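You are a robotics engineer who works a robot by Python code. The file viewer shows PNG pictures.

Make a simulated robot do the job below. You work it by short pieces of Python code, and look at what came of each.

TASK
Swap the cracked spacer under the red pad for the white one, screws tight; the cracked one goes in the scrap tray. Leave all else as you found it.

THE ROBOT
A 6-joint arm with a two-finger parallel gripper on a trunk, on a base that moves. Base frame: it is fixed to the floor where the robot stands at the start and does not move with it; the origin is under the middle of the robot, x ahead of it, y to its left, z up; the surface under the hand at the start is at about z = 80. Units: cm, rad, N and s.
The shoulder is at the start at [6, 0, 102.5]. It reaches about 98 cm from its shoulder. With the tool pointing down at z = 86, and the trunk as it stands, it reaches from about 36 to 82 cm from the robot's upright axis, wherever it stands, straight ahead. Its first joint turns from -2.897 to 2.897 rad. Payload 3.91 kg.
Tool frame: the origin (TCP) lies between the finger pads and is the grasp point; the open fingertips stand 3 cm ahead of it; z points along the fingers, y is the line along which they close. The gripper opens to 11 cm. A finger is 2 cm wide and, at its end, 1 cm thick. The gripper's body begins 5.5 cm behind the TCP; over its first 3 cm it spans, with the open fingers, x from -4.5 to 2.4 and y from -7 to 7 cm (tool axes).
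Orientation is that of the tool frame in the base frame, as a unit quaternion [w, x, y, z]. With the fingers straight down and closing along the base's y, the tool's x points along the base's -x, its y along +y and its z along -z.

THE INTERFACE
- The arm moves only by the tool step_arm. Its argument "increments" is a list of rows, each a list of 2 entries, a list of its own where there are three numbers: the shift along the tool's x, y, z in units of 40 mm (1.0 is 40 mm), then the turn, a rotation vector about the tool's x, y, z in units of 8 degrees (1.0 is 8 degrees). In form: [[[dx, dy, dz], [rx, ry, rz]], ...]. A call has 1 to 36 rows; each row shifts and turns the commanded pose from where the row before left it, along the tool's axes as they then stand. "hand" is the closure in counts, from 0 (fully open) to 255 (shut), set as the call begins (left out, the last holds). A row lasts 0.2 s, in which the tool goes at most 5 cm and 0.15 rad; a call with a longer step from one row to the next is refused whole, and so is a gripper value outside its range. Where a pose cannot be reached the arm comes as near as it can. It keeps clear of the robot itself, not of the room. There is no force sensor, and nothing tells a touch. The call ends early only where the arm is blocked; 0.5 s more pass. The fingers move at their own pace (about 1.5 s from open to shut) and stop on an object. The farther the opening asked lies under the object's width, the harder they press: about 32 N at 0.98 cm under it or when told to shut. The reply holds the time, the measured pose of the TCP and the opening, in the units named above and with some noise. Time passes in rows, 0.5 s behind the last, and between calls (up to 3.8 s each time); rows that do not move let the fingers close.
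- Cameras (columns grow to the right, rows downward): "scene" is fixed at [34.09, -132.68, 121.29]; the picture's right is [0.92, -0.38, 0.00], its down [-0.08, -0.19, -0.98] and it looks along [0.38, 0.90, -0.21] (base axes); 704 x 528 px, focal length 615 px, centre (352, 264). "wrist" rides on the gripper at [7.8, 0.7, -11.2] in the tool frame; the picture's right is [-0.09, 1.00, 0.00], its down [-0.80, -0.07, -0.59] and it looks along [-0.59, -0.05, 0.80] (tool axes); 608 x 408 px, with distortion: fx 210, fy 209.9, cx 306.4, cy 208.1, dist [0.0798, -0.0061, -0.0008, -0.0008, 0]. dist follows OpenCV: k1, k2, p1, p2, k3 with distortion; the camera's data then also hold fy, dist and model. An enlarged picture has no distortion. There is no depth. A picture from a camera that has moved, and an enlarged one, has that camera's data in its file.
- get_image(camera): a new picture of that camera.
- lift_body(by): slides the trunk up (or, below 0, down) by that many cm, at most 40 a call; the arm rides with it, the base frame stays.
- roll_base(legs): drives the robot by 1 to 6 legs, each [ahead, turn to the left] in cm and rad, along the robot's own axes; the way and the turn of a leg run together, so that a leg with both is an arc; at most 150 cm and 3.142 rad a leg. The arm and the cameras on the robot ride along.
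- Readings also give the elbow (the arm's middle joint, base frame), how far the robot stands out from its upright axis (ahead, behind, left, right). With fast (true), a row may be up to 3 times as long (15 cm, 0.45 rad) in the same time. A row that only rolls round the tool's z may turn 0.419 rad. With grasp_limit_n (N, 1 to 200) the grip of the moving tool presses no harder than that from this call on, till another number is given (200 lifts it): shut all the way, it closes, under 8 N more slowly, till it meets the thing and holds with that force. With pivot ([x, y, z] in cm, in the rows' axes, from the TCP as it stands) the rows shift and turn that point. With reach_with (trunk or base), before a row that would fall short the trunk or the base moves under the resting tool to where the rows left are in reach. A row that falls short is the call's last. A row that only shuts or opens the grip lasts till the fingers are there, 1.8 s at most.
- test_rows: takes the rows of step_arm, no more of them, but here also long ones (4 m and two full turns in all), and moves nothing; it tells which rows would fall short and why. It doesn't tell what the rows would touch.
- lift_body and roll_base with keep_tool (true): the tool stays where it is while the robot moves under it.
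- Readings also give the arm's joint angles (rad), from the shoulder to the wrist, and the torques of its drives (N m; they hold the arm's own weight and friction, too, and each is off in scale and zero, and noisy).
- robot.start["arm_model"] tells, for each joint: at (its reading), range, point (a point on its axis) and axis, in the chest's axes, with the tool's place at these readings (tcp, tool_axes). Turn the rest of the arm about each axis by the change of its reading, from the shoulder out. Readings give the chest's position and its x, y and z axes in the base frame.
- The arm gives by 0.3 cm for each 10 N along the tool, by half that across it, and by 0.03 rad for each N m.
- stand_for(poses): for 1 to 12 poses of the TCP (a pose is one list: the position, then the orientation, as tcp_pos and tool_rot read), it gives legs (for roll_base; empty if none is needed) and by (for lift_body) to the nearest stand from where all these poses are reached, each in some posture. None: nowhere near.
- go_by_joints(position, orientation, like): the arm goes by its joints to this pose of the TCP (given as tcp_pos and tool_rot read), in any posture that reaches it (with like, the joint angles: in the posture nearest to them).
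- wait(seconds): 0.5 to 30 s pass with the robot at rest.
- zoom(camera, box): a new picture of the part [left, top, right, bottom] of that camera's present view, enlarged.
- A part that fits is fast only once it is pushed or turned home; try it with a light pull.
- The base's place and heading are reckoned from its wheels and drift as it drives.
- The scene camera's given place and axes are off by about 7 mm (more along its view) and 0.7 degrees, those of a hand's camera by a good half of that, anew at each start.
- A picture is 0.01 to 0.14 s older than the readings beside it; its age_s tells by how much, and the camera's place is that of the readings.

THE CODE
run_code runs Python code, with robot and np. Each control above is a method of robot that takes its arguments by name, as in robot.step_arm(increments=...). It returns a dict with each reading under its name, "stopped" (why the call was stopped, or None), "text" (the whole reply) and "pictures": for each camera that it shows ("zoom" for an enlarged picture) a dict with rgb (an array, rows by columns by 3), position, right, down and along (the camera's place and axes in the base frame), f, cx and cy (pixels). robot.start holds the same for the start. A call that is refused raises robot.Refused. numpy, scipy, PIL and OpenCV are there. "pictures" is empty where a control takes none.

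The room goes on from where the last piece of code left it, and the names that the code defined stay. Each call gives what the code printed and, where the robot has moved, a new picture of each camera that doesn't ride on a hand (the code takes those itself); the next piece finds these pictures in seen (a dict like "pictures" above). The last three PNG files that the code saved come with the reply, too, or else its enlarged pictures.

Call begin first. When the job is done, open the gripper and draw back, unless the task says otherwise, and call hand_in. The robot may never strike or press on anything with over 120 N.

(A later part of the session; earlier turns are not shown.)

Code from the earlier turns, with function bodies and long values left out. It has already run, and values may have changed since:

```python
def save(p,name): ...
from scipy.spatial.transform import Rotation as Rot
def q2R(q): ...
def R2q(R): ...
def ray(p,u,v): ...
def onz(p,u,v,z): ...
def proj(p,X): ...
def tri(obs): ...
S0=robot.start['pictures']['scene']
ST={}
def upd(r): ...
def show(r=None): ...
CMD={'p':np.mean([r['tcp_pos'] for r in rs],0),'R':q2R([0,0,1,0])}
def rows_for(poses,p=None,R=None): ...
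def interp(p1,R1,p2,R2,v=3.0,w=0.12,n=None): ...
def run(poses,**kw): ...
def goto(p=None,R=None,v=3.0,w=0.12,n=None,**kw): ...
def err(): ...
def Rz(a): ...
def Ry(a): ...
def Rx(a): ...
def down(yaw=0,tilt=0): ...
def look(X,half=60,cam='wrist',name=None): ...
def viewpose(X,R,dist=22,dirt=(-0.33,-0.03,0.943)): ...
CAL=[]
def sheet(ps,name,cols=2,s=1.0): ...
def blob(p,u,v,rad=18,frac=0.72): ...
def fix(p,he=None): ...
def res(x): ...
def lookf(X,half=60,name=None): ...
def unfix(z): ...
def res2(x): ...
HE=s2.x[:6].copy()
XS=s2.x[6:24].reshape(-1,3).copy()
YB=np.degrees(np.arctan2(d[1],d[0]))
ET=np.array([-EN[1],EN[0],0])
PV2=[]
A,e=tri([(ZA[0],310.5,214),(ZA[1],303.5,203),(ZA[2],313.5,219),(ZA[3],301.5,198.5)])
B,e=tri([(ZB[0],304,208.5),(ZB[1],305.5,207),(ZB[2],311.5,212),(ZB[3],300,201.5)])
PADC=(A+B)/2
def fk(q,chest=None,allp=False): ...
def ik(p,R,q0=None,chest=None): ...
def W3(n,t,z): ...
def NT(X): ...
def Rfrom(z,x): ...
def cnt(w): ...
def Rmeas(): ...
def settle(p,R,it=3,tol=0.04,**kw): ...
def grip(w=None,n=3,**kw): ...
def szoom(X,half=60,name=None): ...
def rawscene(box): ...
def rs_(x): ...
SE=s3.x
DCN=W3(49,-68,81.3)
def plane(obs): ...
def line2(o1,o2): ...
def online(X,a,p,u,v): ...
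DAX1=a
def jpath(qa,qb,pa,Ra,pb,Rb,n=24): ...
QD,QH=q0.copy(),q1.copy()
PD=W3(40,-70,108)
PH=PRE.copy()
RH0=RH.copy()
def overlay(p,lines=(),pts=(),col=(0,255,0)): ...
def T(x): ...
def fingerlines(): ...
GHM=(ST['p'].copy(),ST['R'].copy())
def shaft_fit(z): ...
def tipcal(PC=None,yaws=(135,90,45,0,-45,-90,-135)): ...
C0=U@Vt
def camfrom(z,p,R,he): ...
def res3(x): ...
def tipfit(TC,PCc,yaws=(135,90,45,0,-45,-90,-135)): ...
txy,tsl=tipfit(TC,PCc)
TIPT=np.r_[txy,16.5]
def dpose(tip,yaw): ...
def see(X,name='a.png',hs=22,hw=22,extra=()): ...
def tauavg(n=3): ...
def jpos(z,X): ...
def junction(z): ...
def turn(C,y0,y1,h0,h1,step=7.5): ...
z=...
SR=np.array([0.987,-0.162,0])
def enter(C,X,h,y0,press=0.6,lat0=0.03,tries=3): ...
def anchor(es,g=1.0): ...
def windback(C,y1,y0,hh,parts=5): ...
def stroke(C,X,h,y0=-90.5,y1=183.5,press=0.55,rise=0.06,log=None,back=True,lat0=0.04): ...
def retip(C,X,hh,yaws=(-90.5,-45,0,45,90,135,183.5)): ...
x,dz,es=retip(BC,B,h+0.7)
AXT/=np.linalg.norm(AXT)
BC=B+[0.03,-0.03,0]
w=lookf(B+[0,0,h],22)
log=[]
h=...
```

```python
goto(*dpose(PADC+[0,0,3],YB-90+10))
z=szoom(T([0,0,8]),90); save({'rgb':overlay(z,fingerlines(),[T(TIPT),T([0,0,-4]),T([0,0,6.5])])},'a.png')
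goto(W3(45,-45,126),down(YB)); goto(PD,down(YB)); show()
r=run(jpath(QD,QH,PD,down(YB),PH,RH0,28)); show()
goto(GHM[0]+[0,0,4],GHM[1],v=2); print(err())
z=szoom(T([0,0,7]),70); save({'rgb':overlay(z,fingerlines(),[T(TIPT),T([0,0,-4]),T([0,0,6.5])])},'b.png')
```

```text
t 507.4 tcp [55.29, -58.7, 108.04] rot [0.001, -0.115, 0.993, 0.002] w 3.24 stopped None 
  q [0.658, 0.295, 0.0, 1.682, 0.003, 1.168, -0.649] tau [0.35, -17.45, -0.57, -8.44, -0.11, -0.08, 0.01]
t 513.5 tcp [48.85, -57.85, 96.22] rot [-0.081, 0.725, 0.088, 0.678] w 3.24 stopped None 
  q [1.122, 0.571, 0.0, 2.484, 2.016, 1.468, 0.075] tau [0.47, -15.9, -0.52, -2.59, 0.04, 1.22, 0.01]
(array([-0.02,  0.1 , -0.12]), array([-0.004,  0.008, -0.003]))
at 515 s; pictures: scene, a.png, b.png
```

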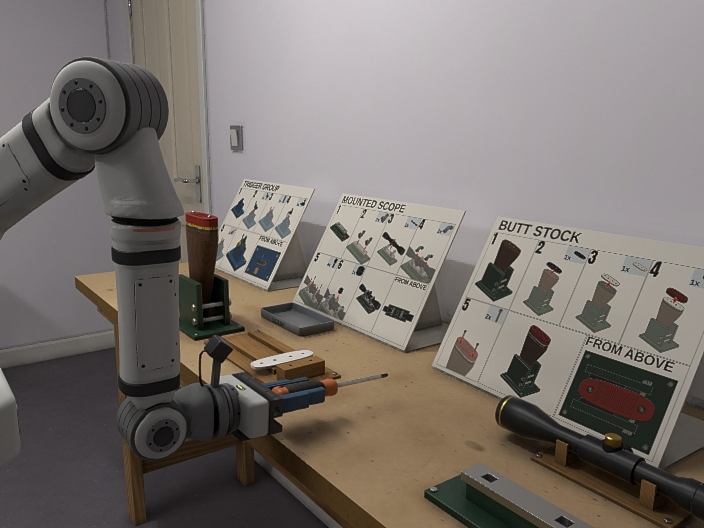

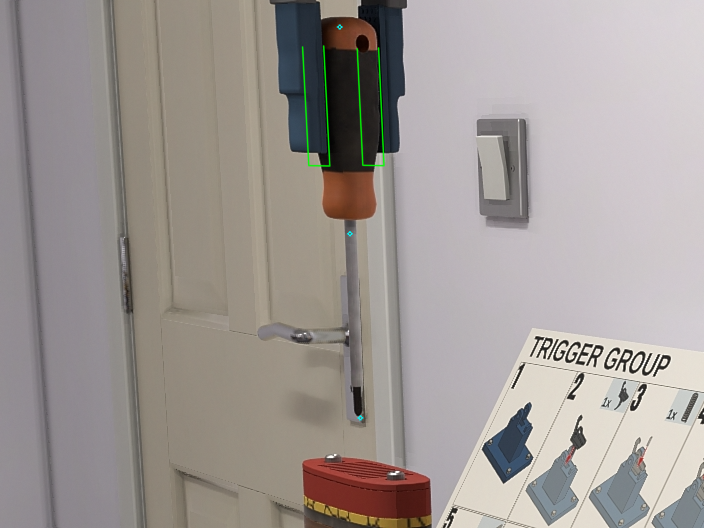

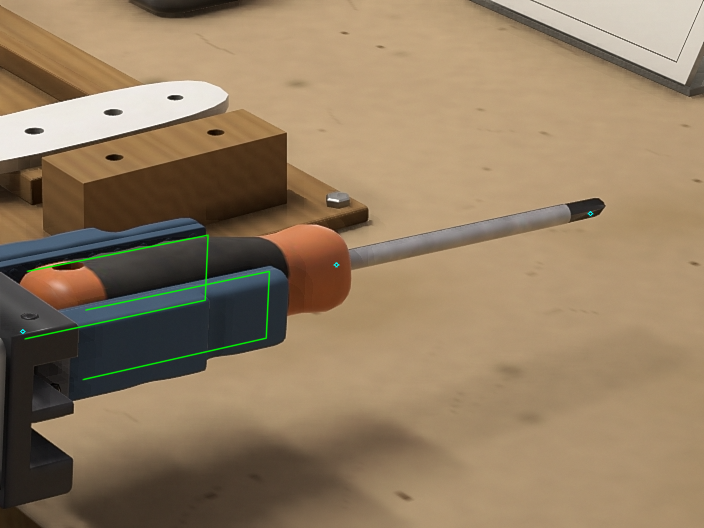

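```python
es=[]
for dz in (3,2,1.2):
    goto(GHM[0]+[0,0,dz],GHM[1],v=0.6); es.append(np.r_[err()])
print(anchor(es))
for dz in (0.5,0.2,0.05):
    goto(GHM[0]+[0,0,dz],GHM[1],v=0.2); print(dz,err(),ST['r']['joint torques'])
grip(3.7,n=5); grip(6,n=4); z1=lookf(T([0,0,6]),90)
goto(CMD['p']-9*DAX1,v=1); z2=szoom(DCN,62); sheet([z1,z2],'a.png')
goto(PH,RH0,v=2); r=run(jpath(QH,QD,PH,RH0,PD,down(YB),28)); show()
```

```text
[-0.173  0.007 -0.147 -0.002  0.007 -0.004]
0.5 (array([-0.02,  0.01,  0.06]), array([ 0.002, -0.003, -0.001])) [0.15, -20.75, -0.63, -0.98, -0.08, 1.36, -0.08]
0.2 (array([0.1 , 0.12, 0.12]), array([ 0.002, -0.003, -0.001])) [-0.01, -21.26, -0.52, -1.17, -0.03, 1.37, -0.05]
0.05 (array([0.02, 0.07, 0.09]), array([ 0.002, -0.004, -0.002])) [0.36, -21.34, -0.67, -1.28, -0.08, 1.35, -0.09]
t 532.9 tcp [55.27, -58.92, 107.97] rot [0.003, -0.118, 0.993, 0.0] w 5.98 stopped None 
  q [0.661, 0.293, 0.0, 1.682, 0.005, 1.161, -0.66] tau [0.06, -17.14, -0.51, -8.6, -0.14, -0.05, 0.02]
at 533 s; pictures: scene, a.png
```

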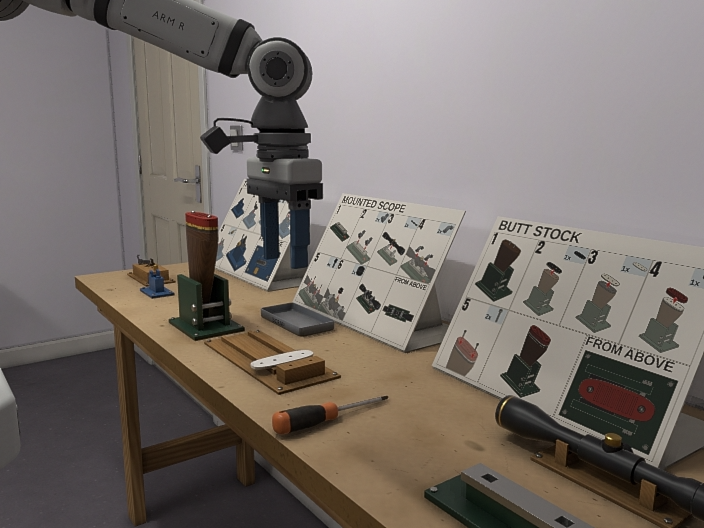

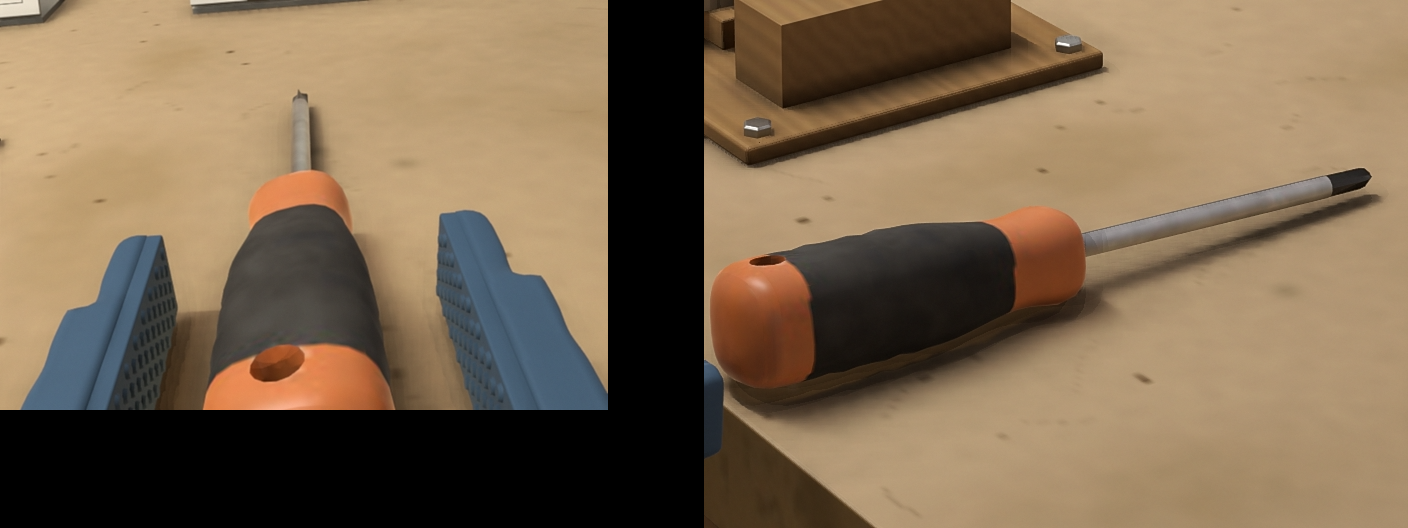

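```python
DZ=0.55
HE_old=HE.copy(); SE_old=SE.copy(); A_old,B_old=A.copy(),B.copy()
HE[:3]=HE[:3]+C0.T@np.array([0,0,DZ])
Cs=np.stack([S0['right'],S0['down'],S0['along']],1); SE[:3]=SE[:3]+Cs.T@np.array([0,0,-DZ]); SC=fix(S0,SE)
A=A-[0,0,DZ];B=B-[0,0,DZ];XS=XS-[0,0,DZ];SP=XS[:4].mean(0);PADC=(A+B)/2
YP=YB-90
goto(W3(48,-40,118),down(YB)); goto(PADC+[0,0,12],down(YP),hand=cnt(6.5))
es=[]
for dz in (9,7,5.5,4.5):
    goto(PADC+[0,0,dz],down(YP),v=1); es.append(np.r_[err()])
print(np.array(es),anchor(es))
goto(PADC+[0,0,4],down(YP),v=1); print(err())
z2=szoom(PADC+[0,0,0.5],35); z1=lookf(PADC+[0,0,0],100)
def Tc(x): return CMD['p']+CMD['R']@np.asarray(x,float)
save({'rgb':overlay(z2,fingerlines(),[A,B])},'a.png'); save({'rgb':overlay(z1,fingerlines(),[A+[0,0,.42],B+[0,0,.42]])},'b.png')
```

```text
[[-0.151 -0.234  0.116  0.002 -0.004  0.002]
 [-0.101 -0.024  0.056  0.002 -0.004  0.002]
 [-0.171 -0.004  0.066  0.002 -0.004  0.002]
 [-0.101 -0.104  0.116  0.002 -0.004  0.002]] [-0.131 -0.091  0.089  0.002 -0.004  0.002]
(array([-0.011,  0.036,  0.146]), array([ 0.002, -0.004,  0.002]))
at 543 s; pictures: scene, a.png, b.png
```

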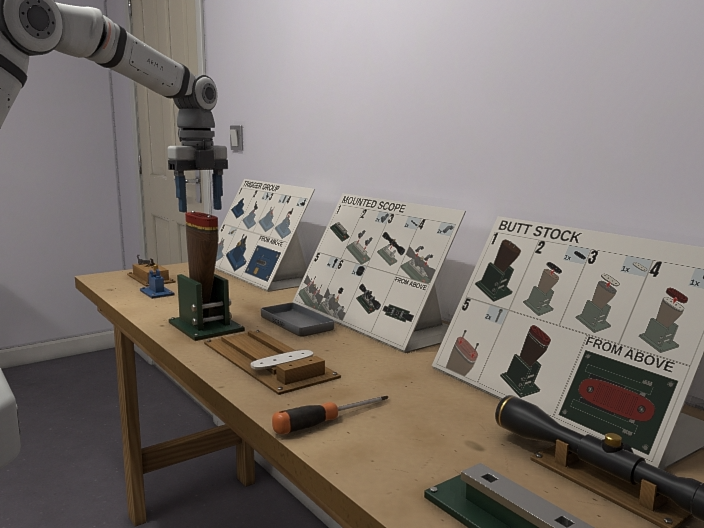

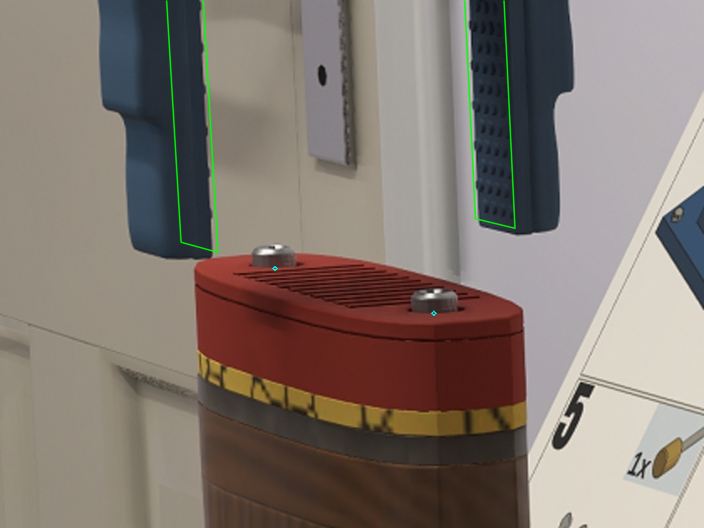

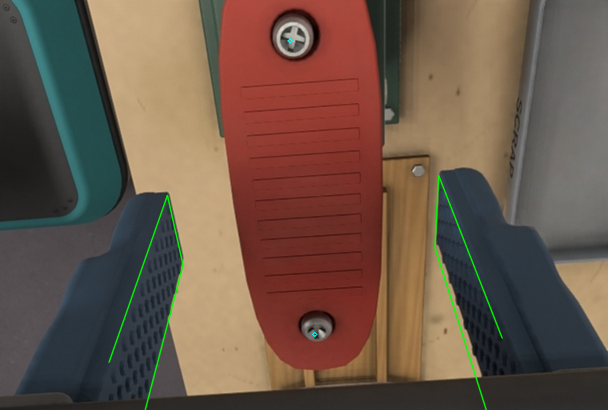

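```python
GP=np.r_[PADC[:2],105.95]
goto(GP,down(YP),v=0.6); print(err())
grip(4.9,n=3); s0=szoom(PADC,35)
grip(None,n=6,grasp_limit_n=25); show(); print(err()); w0=lookf(PADC,100); PADW0=w0
t0=tauavg(2)
ims=[s0]
for dz in (0.3,0.7):
    goto(GP+[0,0,dz],v=0.15); print(dz,tauavg(2)-t0,err()[0]); ims.append(szoom(PADC,35))
sheet(ims+[w0],'a.png')
```

```text
(array([ 0.069, -0.014, -0.12 ]), array([ 0.002, -0.004,  0.002]))
t 546.8 tcp [53.7, -3.57, 105.85] rot [0.001, 0.618, 0.786, 0.002] w 3.96 stopped None 
  q [-0.419, 0.452, 0.0, 1.503, -0.002, 1.182, 1.993] tau [0.28, -19.37, -0.32, -8.66, -0.03, -0.07, -0.01]
(array([ 0.119, -0.004, -0.1  ]), array([ 0.002, -0.004,  0.002]))
0.3 [ 1.15  -1.785 -0.145 -0.555 -0.41   0.29  -0.015] [-0.001 -0.044 -0.08 ]
0.7 [-0.13  -0.865 -0.1   -0.345  0.045  0.05  -0.01 ] [0.029 0.036 0.02 ]
at 552 s; pictures: scene, a.png
```

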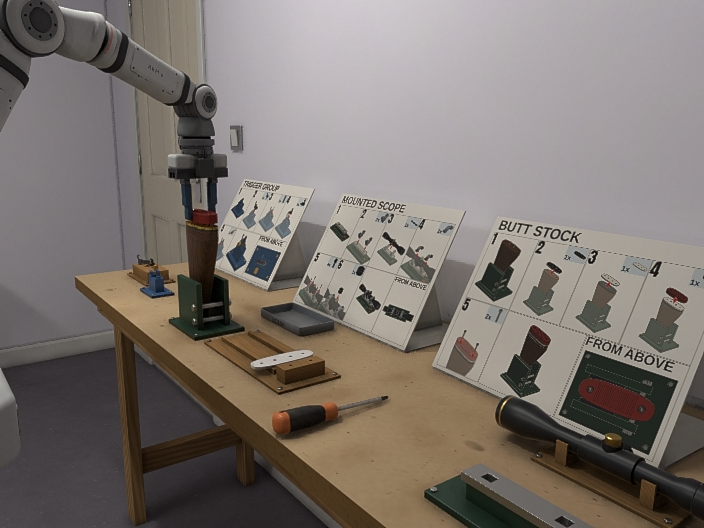

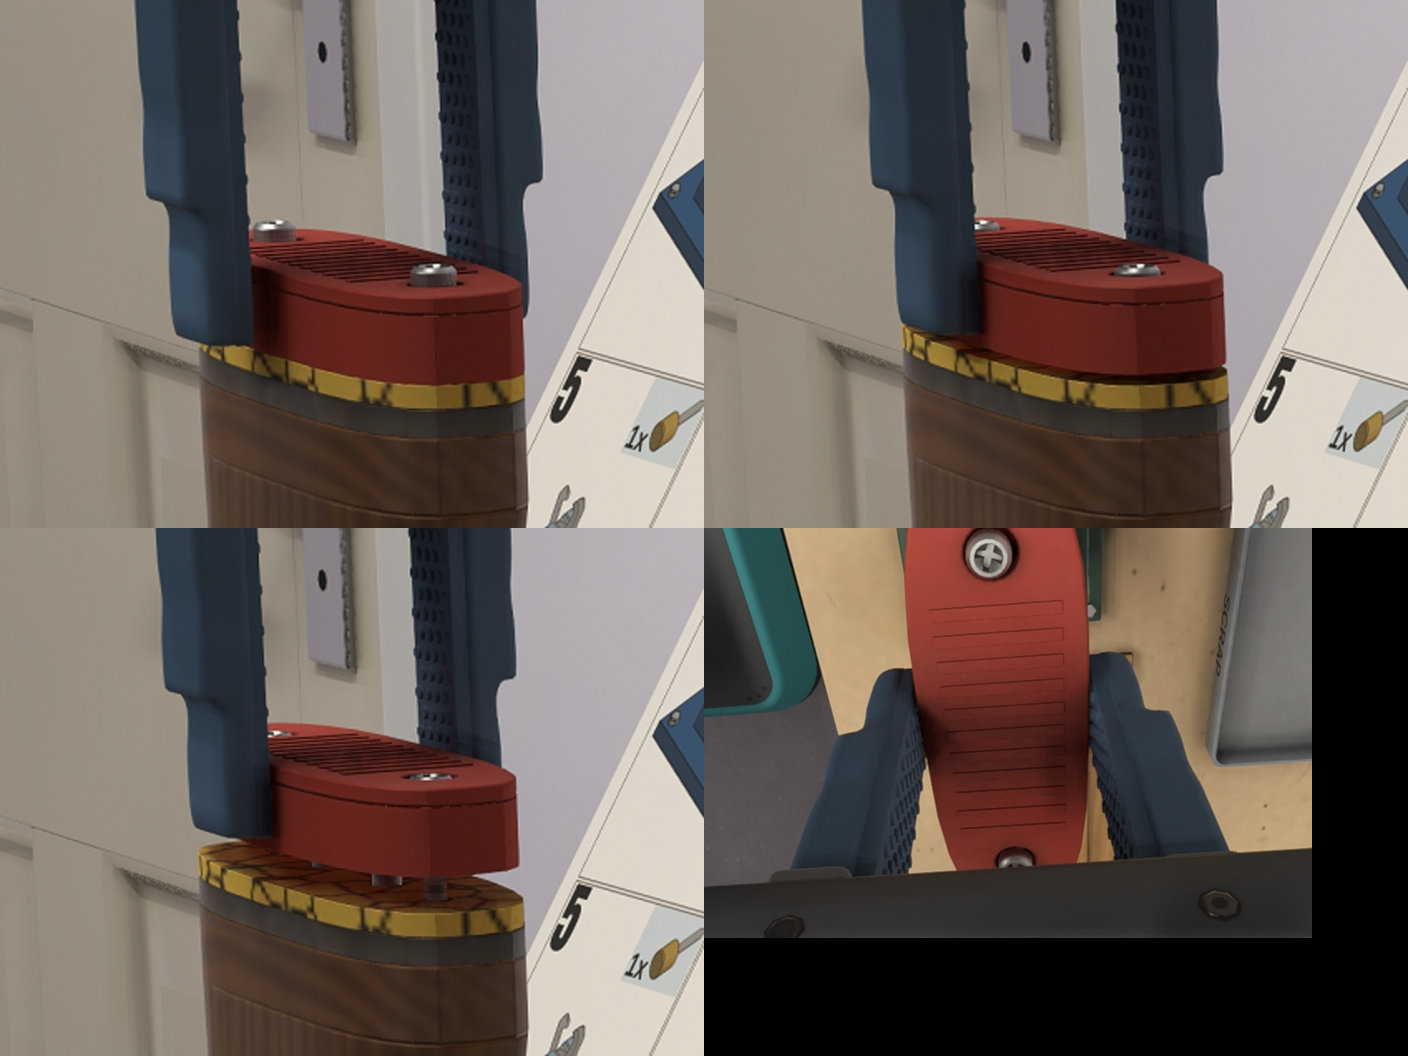

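```python
ims=[]
for dz in (1.2,1.8,2.6,3.6):
    goto(GP+[0.05,0,dz],v=0.2); print(dz,ST['r']['joint torques']-t0,err()[0]); ims.append(szoom(PADC,35))
sheet(ims,'a.png')
```

```text
1.2 [ 0.34  -0.97  -0.33  -0.205  0.15   0.14  -0.05 ] [-0.021 -0.064  0.02 ]
1.8 [-0.39  -0.83  -0.12  -0.715  0.     0.14  -0.02 ] [-0.071  0.046  0.05 ]
2.6 [-0.35  -0.72  -0.17  -0.795  0.06   0.16   0.01 ] [0.169 0.176 0.   ]
3.6 [-0.13  -0.63  -0.06  -0.715  0.06   0.11  -0.02 ] [-0.011  0.036 -0.04 ]
at 556 s; pictures: scene, a.png
```

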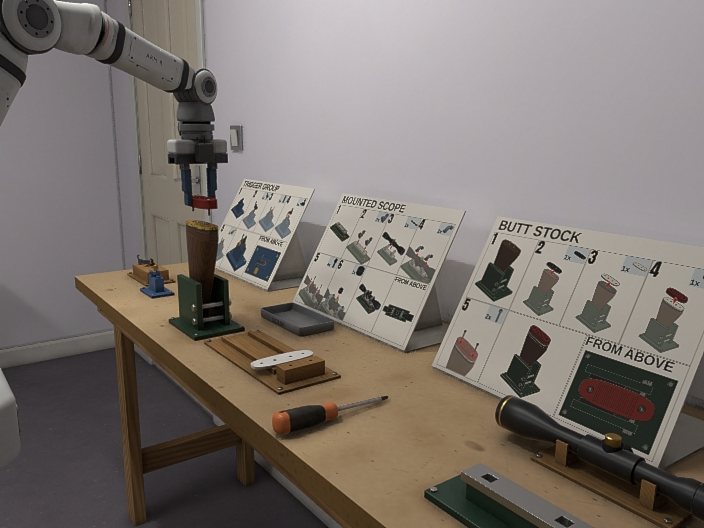

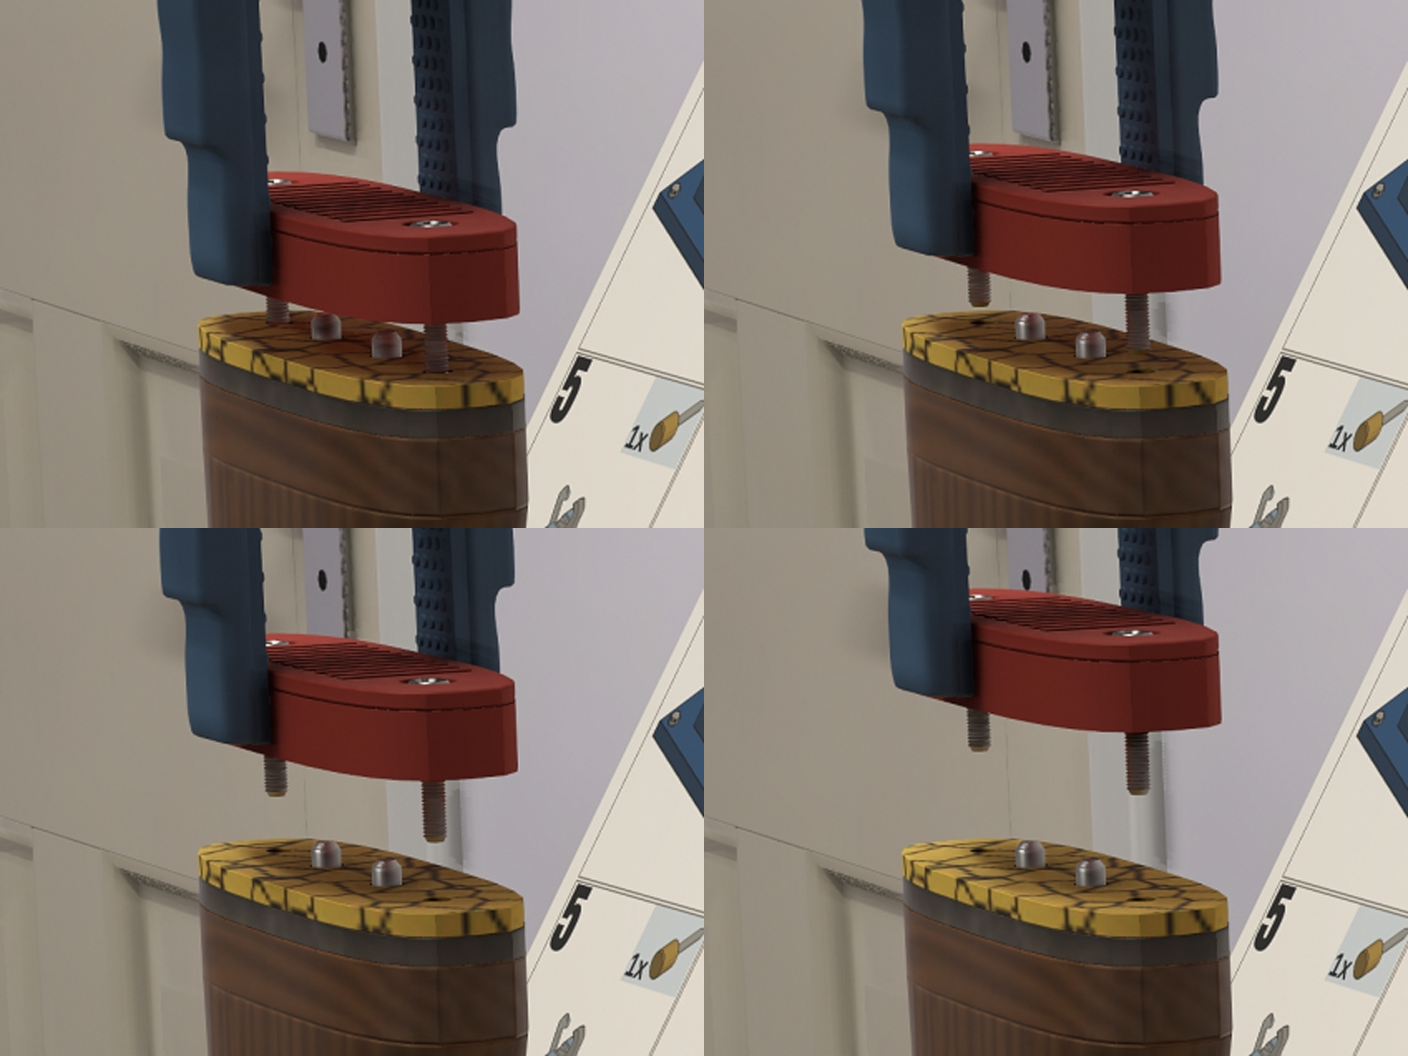

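```python
PADREF=szoom(PADC,35)
c7=fix(CAL[7])
for uv in [(247,151),(600,122),(262,278),(600,243)]: print(NT(onz(c7,*uv,81.3)))
pv=fix(unfix(PV2[1])); print('rail ends',NT(onz(pv,88,50,81.3)),NT(onz(pv,112,156,81.3)), 'SP',NT(SP))
PR=W3(NT(SP)[0],-36.5,84.65)
goto(GP+[0,0,6],v=1); goto(W3(52,-36.5,112),down(YP),v=2); goto(W3(52,-36.5,105),down(YB),v=2,w=0.1)
es=[]
for dz in (12,8,5,3):
    goto(PR+[0,0,dz],down(YB),v=1.5); es.append(np.r_[err()])
print(anchor(es)); goto(PR+[0,0,1.5],down(YB),v=0.5)
z2=szoom(PR-[0,0,2],50); z1=lookf(PR-[0,0,2],130); sheet([z1,z2],'a.png')
```

```text
[ 49.752 -49.106  81.3  ]
[ 49.816 -34.279  81.3  ]
[ 55.628 -49.153  81.3  ]
[ 55.213 -33.485  81.3  ]
rail ends [ 49.865 -27.917  81.3  ] [ 55.618 -27.954  81.3  ] SP [ 52.677 -46.692  81.858]
[-0.041  0.073 -0.068 -0.     0.001 -0.002]
at 569 s; pictures: scene, a.png
```

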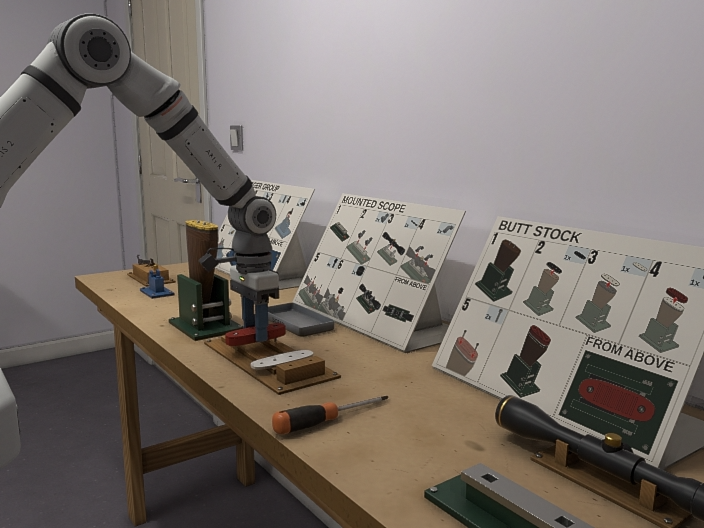

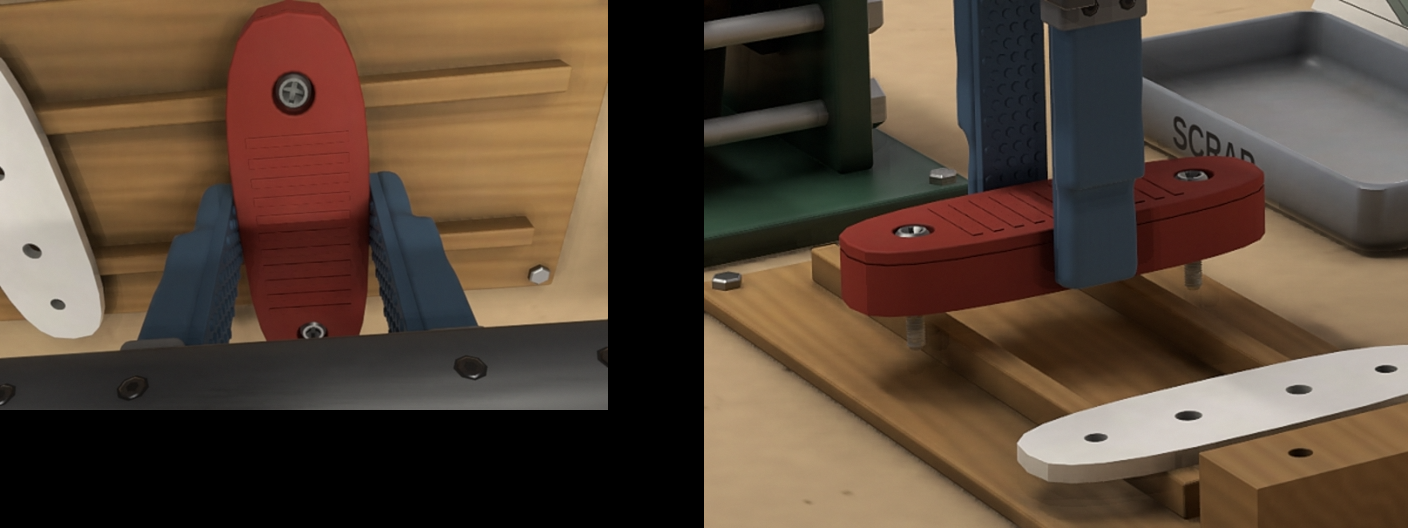

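```python
t0=tauavg(2); ims=[]
for dz in (0.7,0.3,0.1,-0.05):
    goto(PR+[0,0,dz],v=0.2); t_=tauavg(2)-t0; print(dz,t_,err()[0]); ims.append(szoom(PR-[0,0,2.5],45))
    if t_[1]>1.5: break
sheet(ims,'a.png')
```

```text
0.7 [ 0.13  -0.085 -0.1    0.18  -0.015 -0.035  0.015] [ 0.004 -0.022 -0.04 ]
0.3 [-0.135 -0.305 -0.005  0.23   0.02  -0.04   0.015] [-0.036 -0.062  0.09 ]
0.1 [-0.2    2.2   -0.06   2.365 -0.095  0.345 -0.035] [ 0.134 -0.012  0.17 ]
at 576 s; pictures: scene, a.png
```

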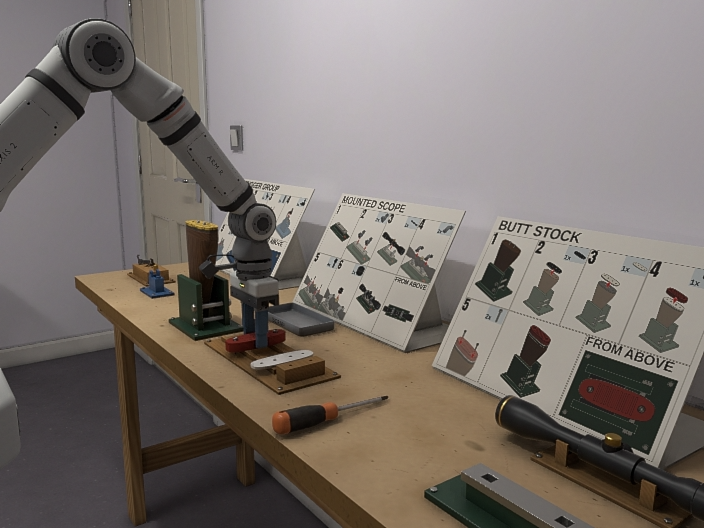

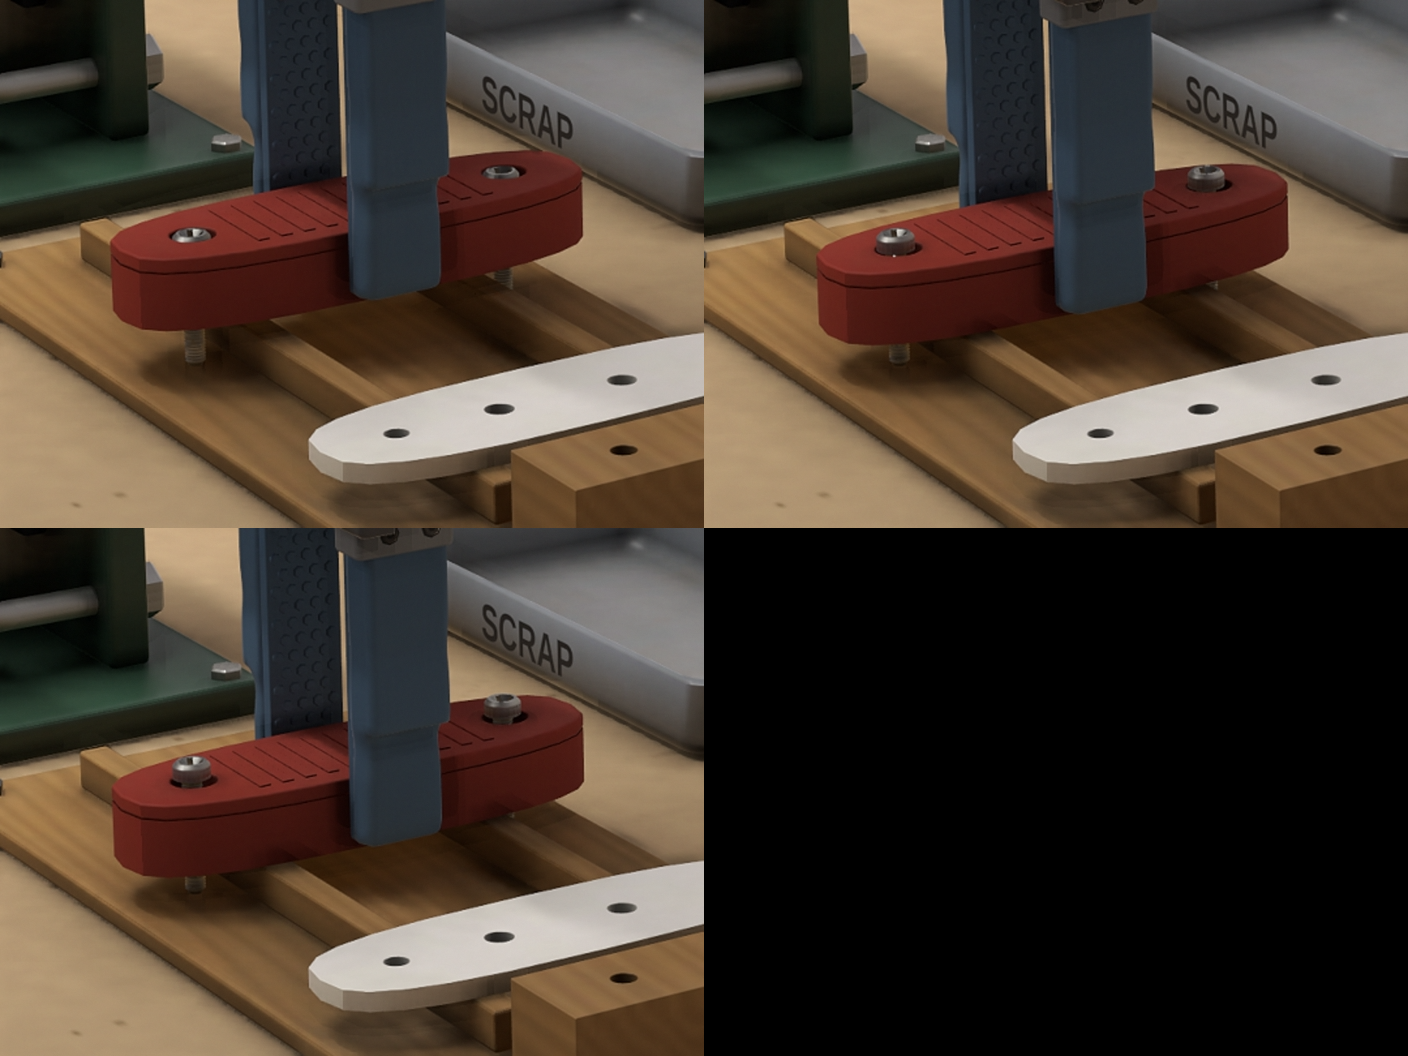

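```python
goto(PR+[0,0,0.17],n=1); grip(4.4,n=4); grip(6,n=3); goto(PR+[0,0,8],v=1)
z1=lookf(PR-[0,0,2],110)
goto(W3(56,-32,112),down(YB))
TR=W3(68,-24,81); goto(W3(64,-26,112),down(YB)); t1=lookf(TR,80)
goto(W3(62,-24,114),down(YP)); t2=lookf(TR,90)
YC=np.r_[PADC[:2],102.55]
goto(viewpose(YC,down(YP),24)+[0,0,1],down(YP)); y1=lookf(YC,80)
sheet([z1,t1,t2,y1],'a.png'); s1=szoom(TR,50,'b.png')
```

```text
at 588 s; pictures: scene, a.png, b.png
```

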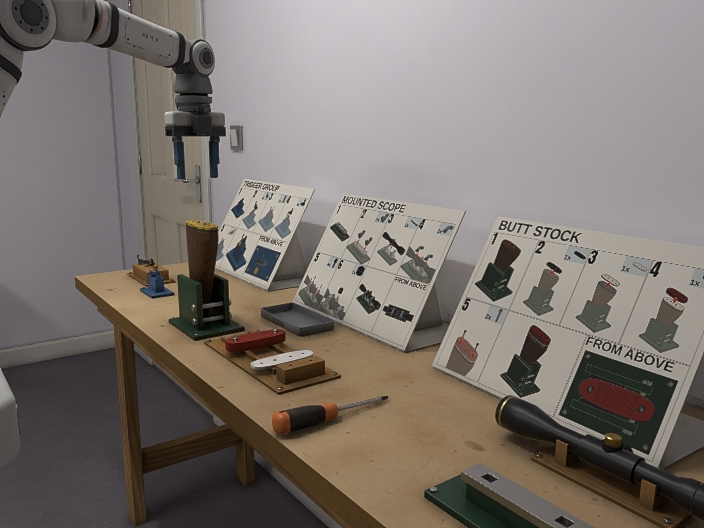

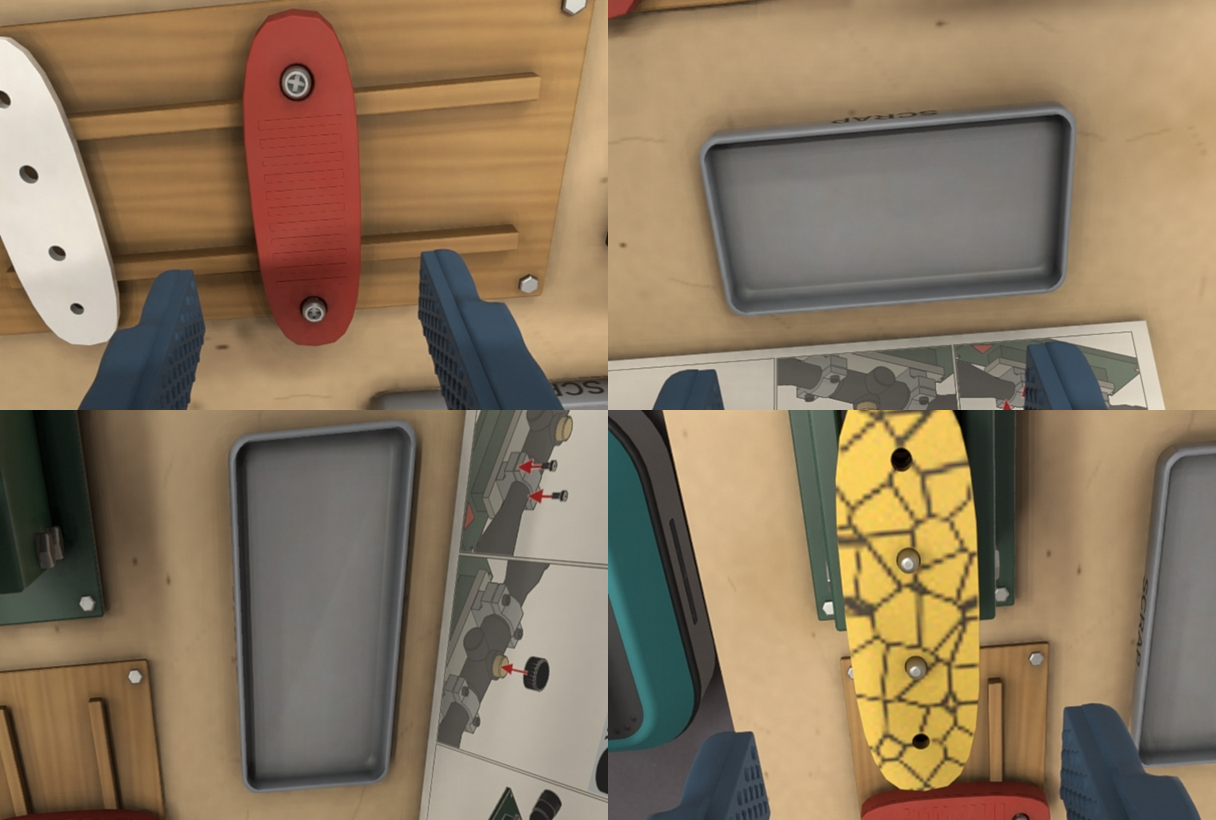

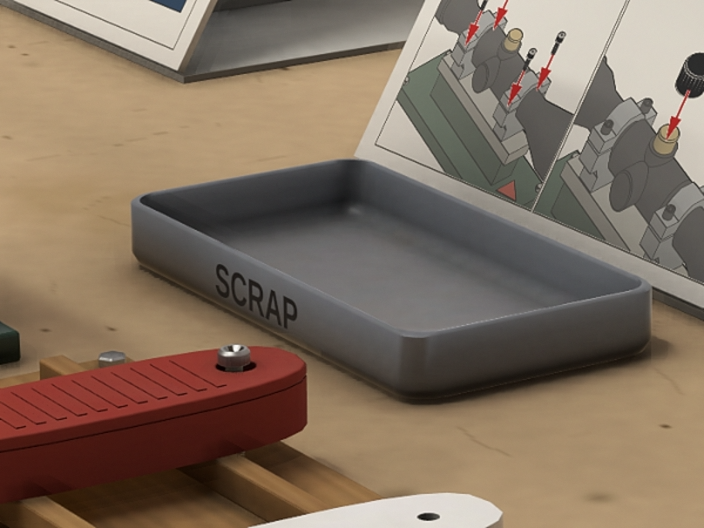

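```python
for a_,b_ in [((98,140),(233,28)),((463,110),(410,16)),((452,288),(385,366)),((125,311),(247,376))]: pass
cor=[tri([(t1,462,111),(t2,236,29),(s1,137,199)]),tri([(t1,452,287),(t2,410,17),(s1,352,160)]),tri([(t1,126,310),(t2,383,367),(s1,647,283)]),tri([(t1,99,141),(t2,248,375),(s1,413,336)])]
for c_,e in cor: print(NT(c_),e)
TRC=np.mean([c_ for c_,e in cor],0); print('tray',NT(TRC))
print('card bottom',NT(onz(t1,537,322,80.2)),NT(onz(t1,0,360,80.2)))
cb=NT(onz(t1,537,322,80.2))
o,d=ray(SC,343,193); k=(cb[1]-o@ET)/(d@ET); print('card top left',NT(o+k*d))
P2=onz(y1,300,153,103.1); P1=onz(y1,309,260,103.1); print('pins',NT(P1),NT(P2),'holes',NT(onz(y1,293,50,102.55)),NT(onz(y1,313,331,102.55)),NT(A),NT(B))
es=[]
for dz in (7,5,4,3):
    goto(np.r_[PADC[:2],103+dz],down(YP),v=1,hand=cnt(5.2)); es.append(np.r_[err()])
print(anchor(es)); goto(np.r_[PADC[:2],105.3],down(YP),v=0.3); print(err())
z2=szoom(YC,25); z1=lookf(YC,100); save({'rgb':overlay(z2,fingerlines())},'a.png'); save(z1,'b.png')
```

```text
[ 64.397 -16.451  81.975] [0.108, 0.098, 0.081]
[ 72.656 -16.5    82.023] [0.117, 0.042, 0.105]
[ 72.664 -33.768  82.011] [0.055, 0.054, 0.026]
[ 64.349 -33.632  81.862] [0.106, 0.033, 0.08]
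tray [ 68.517 -25.088  81.968]
card bottom [ 75.981 -11.182  80.2  ] [ 75.78  -42.016  80.2  ]
card top left [ 91.128 -11.182 106.425]
pins [ 51.267 -17.626 103.1  ] [ 51.228 -14.486 103.1  ] holes [ 51.233 -11.986 102.55 ] [ 51.228 -20.299 102.55 ] [ 51.259 -20.171 104.288] [ 51.258 -11.842 104.32 ]
[-0.021 -0.071 -0.025 -0.     0.     0.002]
(array([-0.011,  0.006, -0.12 ]), array([-0.   ,  0.   ,  0.002]))
at 592 s; pictures: scene, a.png, b.png
```

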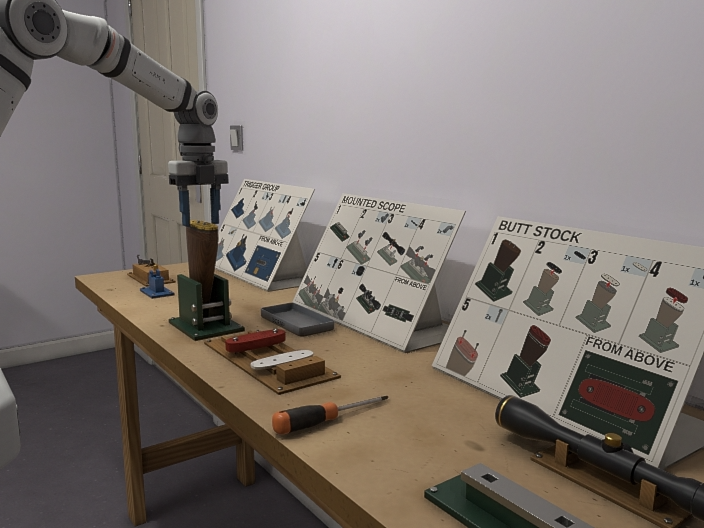

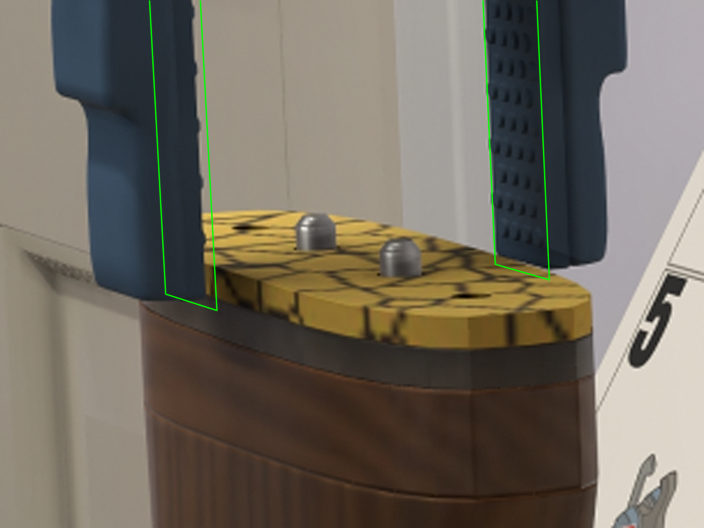

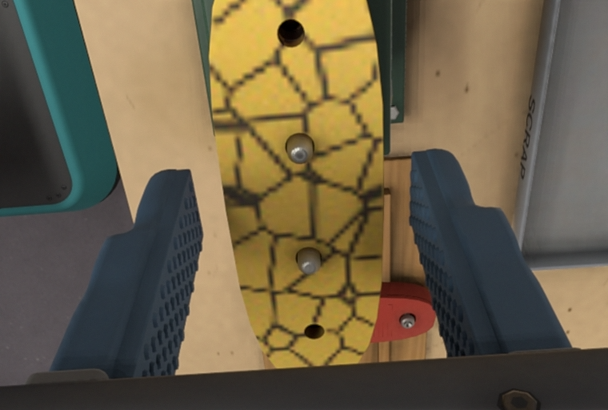

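```python
grip(4.35,n=4); show()
pn,pt=NT(PADC)[:2]
z2=szoom(W3(pn-2,pt,102.3),14)
L=[[W3(pn-2.04,pt+s_,zz) for s_ in (-2,2)] for zz in (102.55,102.0)]
save(z2,'a.png'); save({'rgb':overlay(z2,L)},'b.png'); z3=szoom(W3(pn+2,pt,102.3),14,'c.png')
```

```text
t 594.2 tcp [53.74, -3.47, 105.26] rot [0.0, 0.622, 0.783, -0.001] w 4.37 stopped None 
  q [-0.421, 0.461, 0.0, 1.51, -0.002, 1.173, 2.002] tau [0.45, -19.59, -0.59, -8.97, 0.02, -0.05, -0.07]
at 594 s; pictures: scene, a.png, b.png, c.png
```

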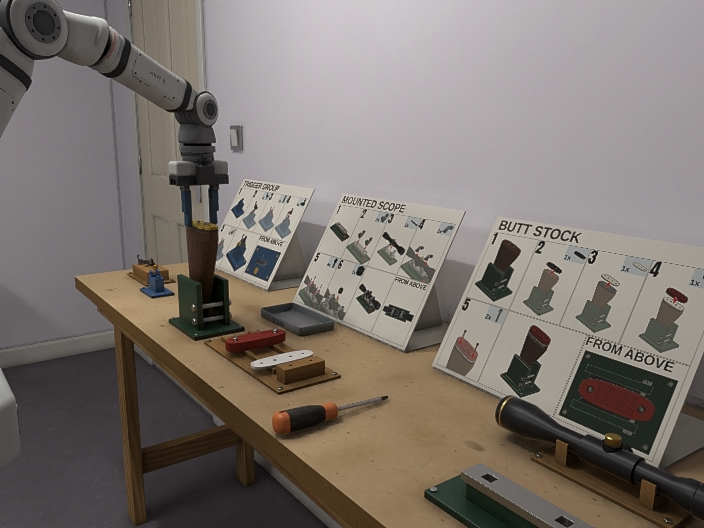

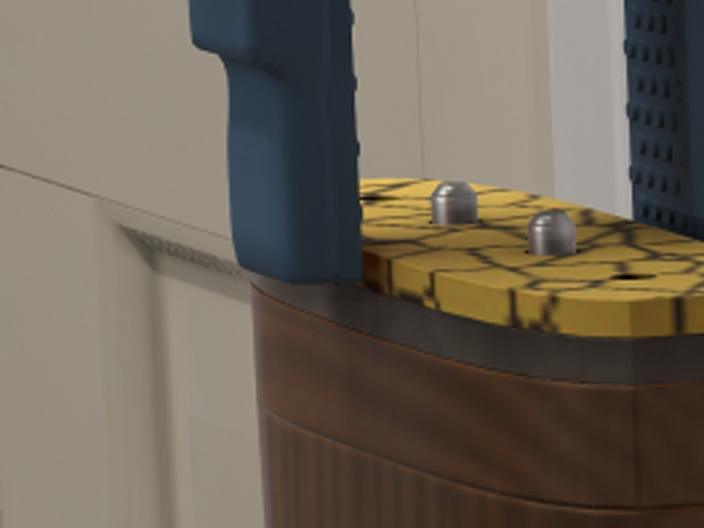

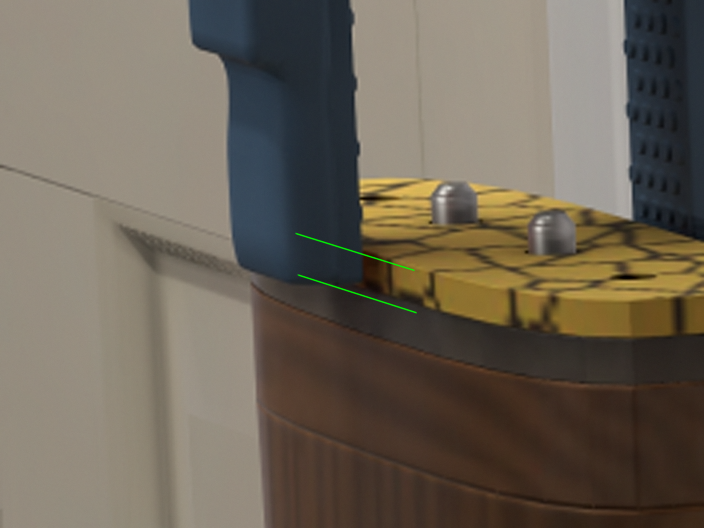

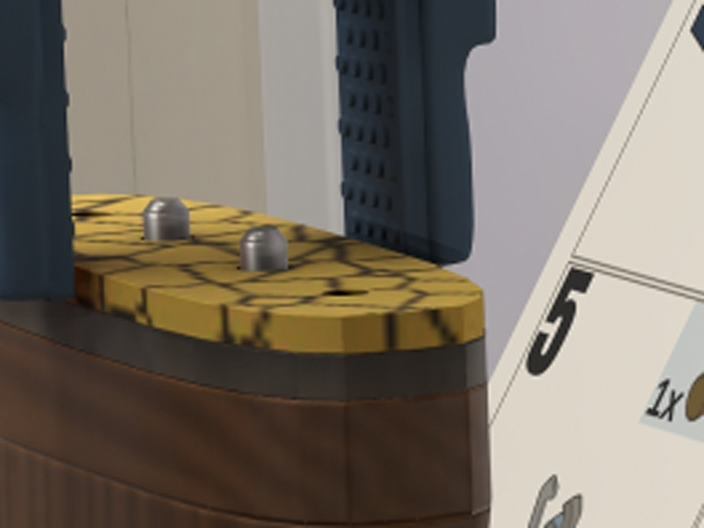

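```python
GY=CMD['p'].copy()
grip(None,n=6,grasp_limit_n=20); show(); t0=tauavg(2); YW0=lookf(YC,100); ims=[szoom(YC+[0,0,.5],25)]
for dz in (0.25,0.6):
    goto(GY+[0,0,dz],v=0.12); print(dz,ST['r']['joint torques']-t0,err()[0],ST['r']['width']); ims.append(szoom(YC+[0,0,.5],25))
sheet(ims+[YW0],'a.png')
```

```text
t 595.7 tcp [53.74, -3.46, 105.28] rot [0.0, 0.622, 0.783, -0.001] w 3.9 stopped None 
  q [-0.421, 0.461, 0.0, 1.508, -0.002, 1.175, 2.002] tau [0.57, -20.03, -0.5, -8.89, 0.01, -0.09, -0.04]
0.25 [ 0.215  0.5    0.35  -0.095  0.02   0.055 -0.01 ] [0.059 0.126 0.1  ] 3.9
0.6 [-0.395  0.79  -0.02   0.025 -0.08   0.105  0.04 ] [ 0.039 -0.014 -0.1  ] 3.9
at 599 s; pictures: scene, a.png
```

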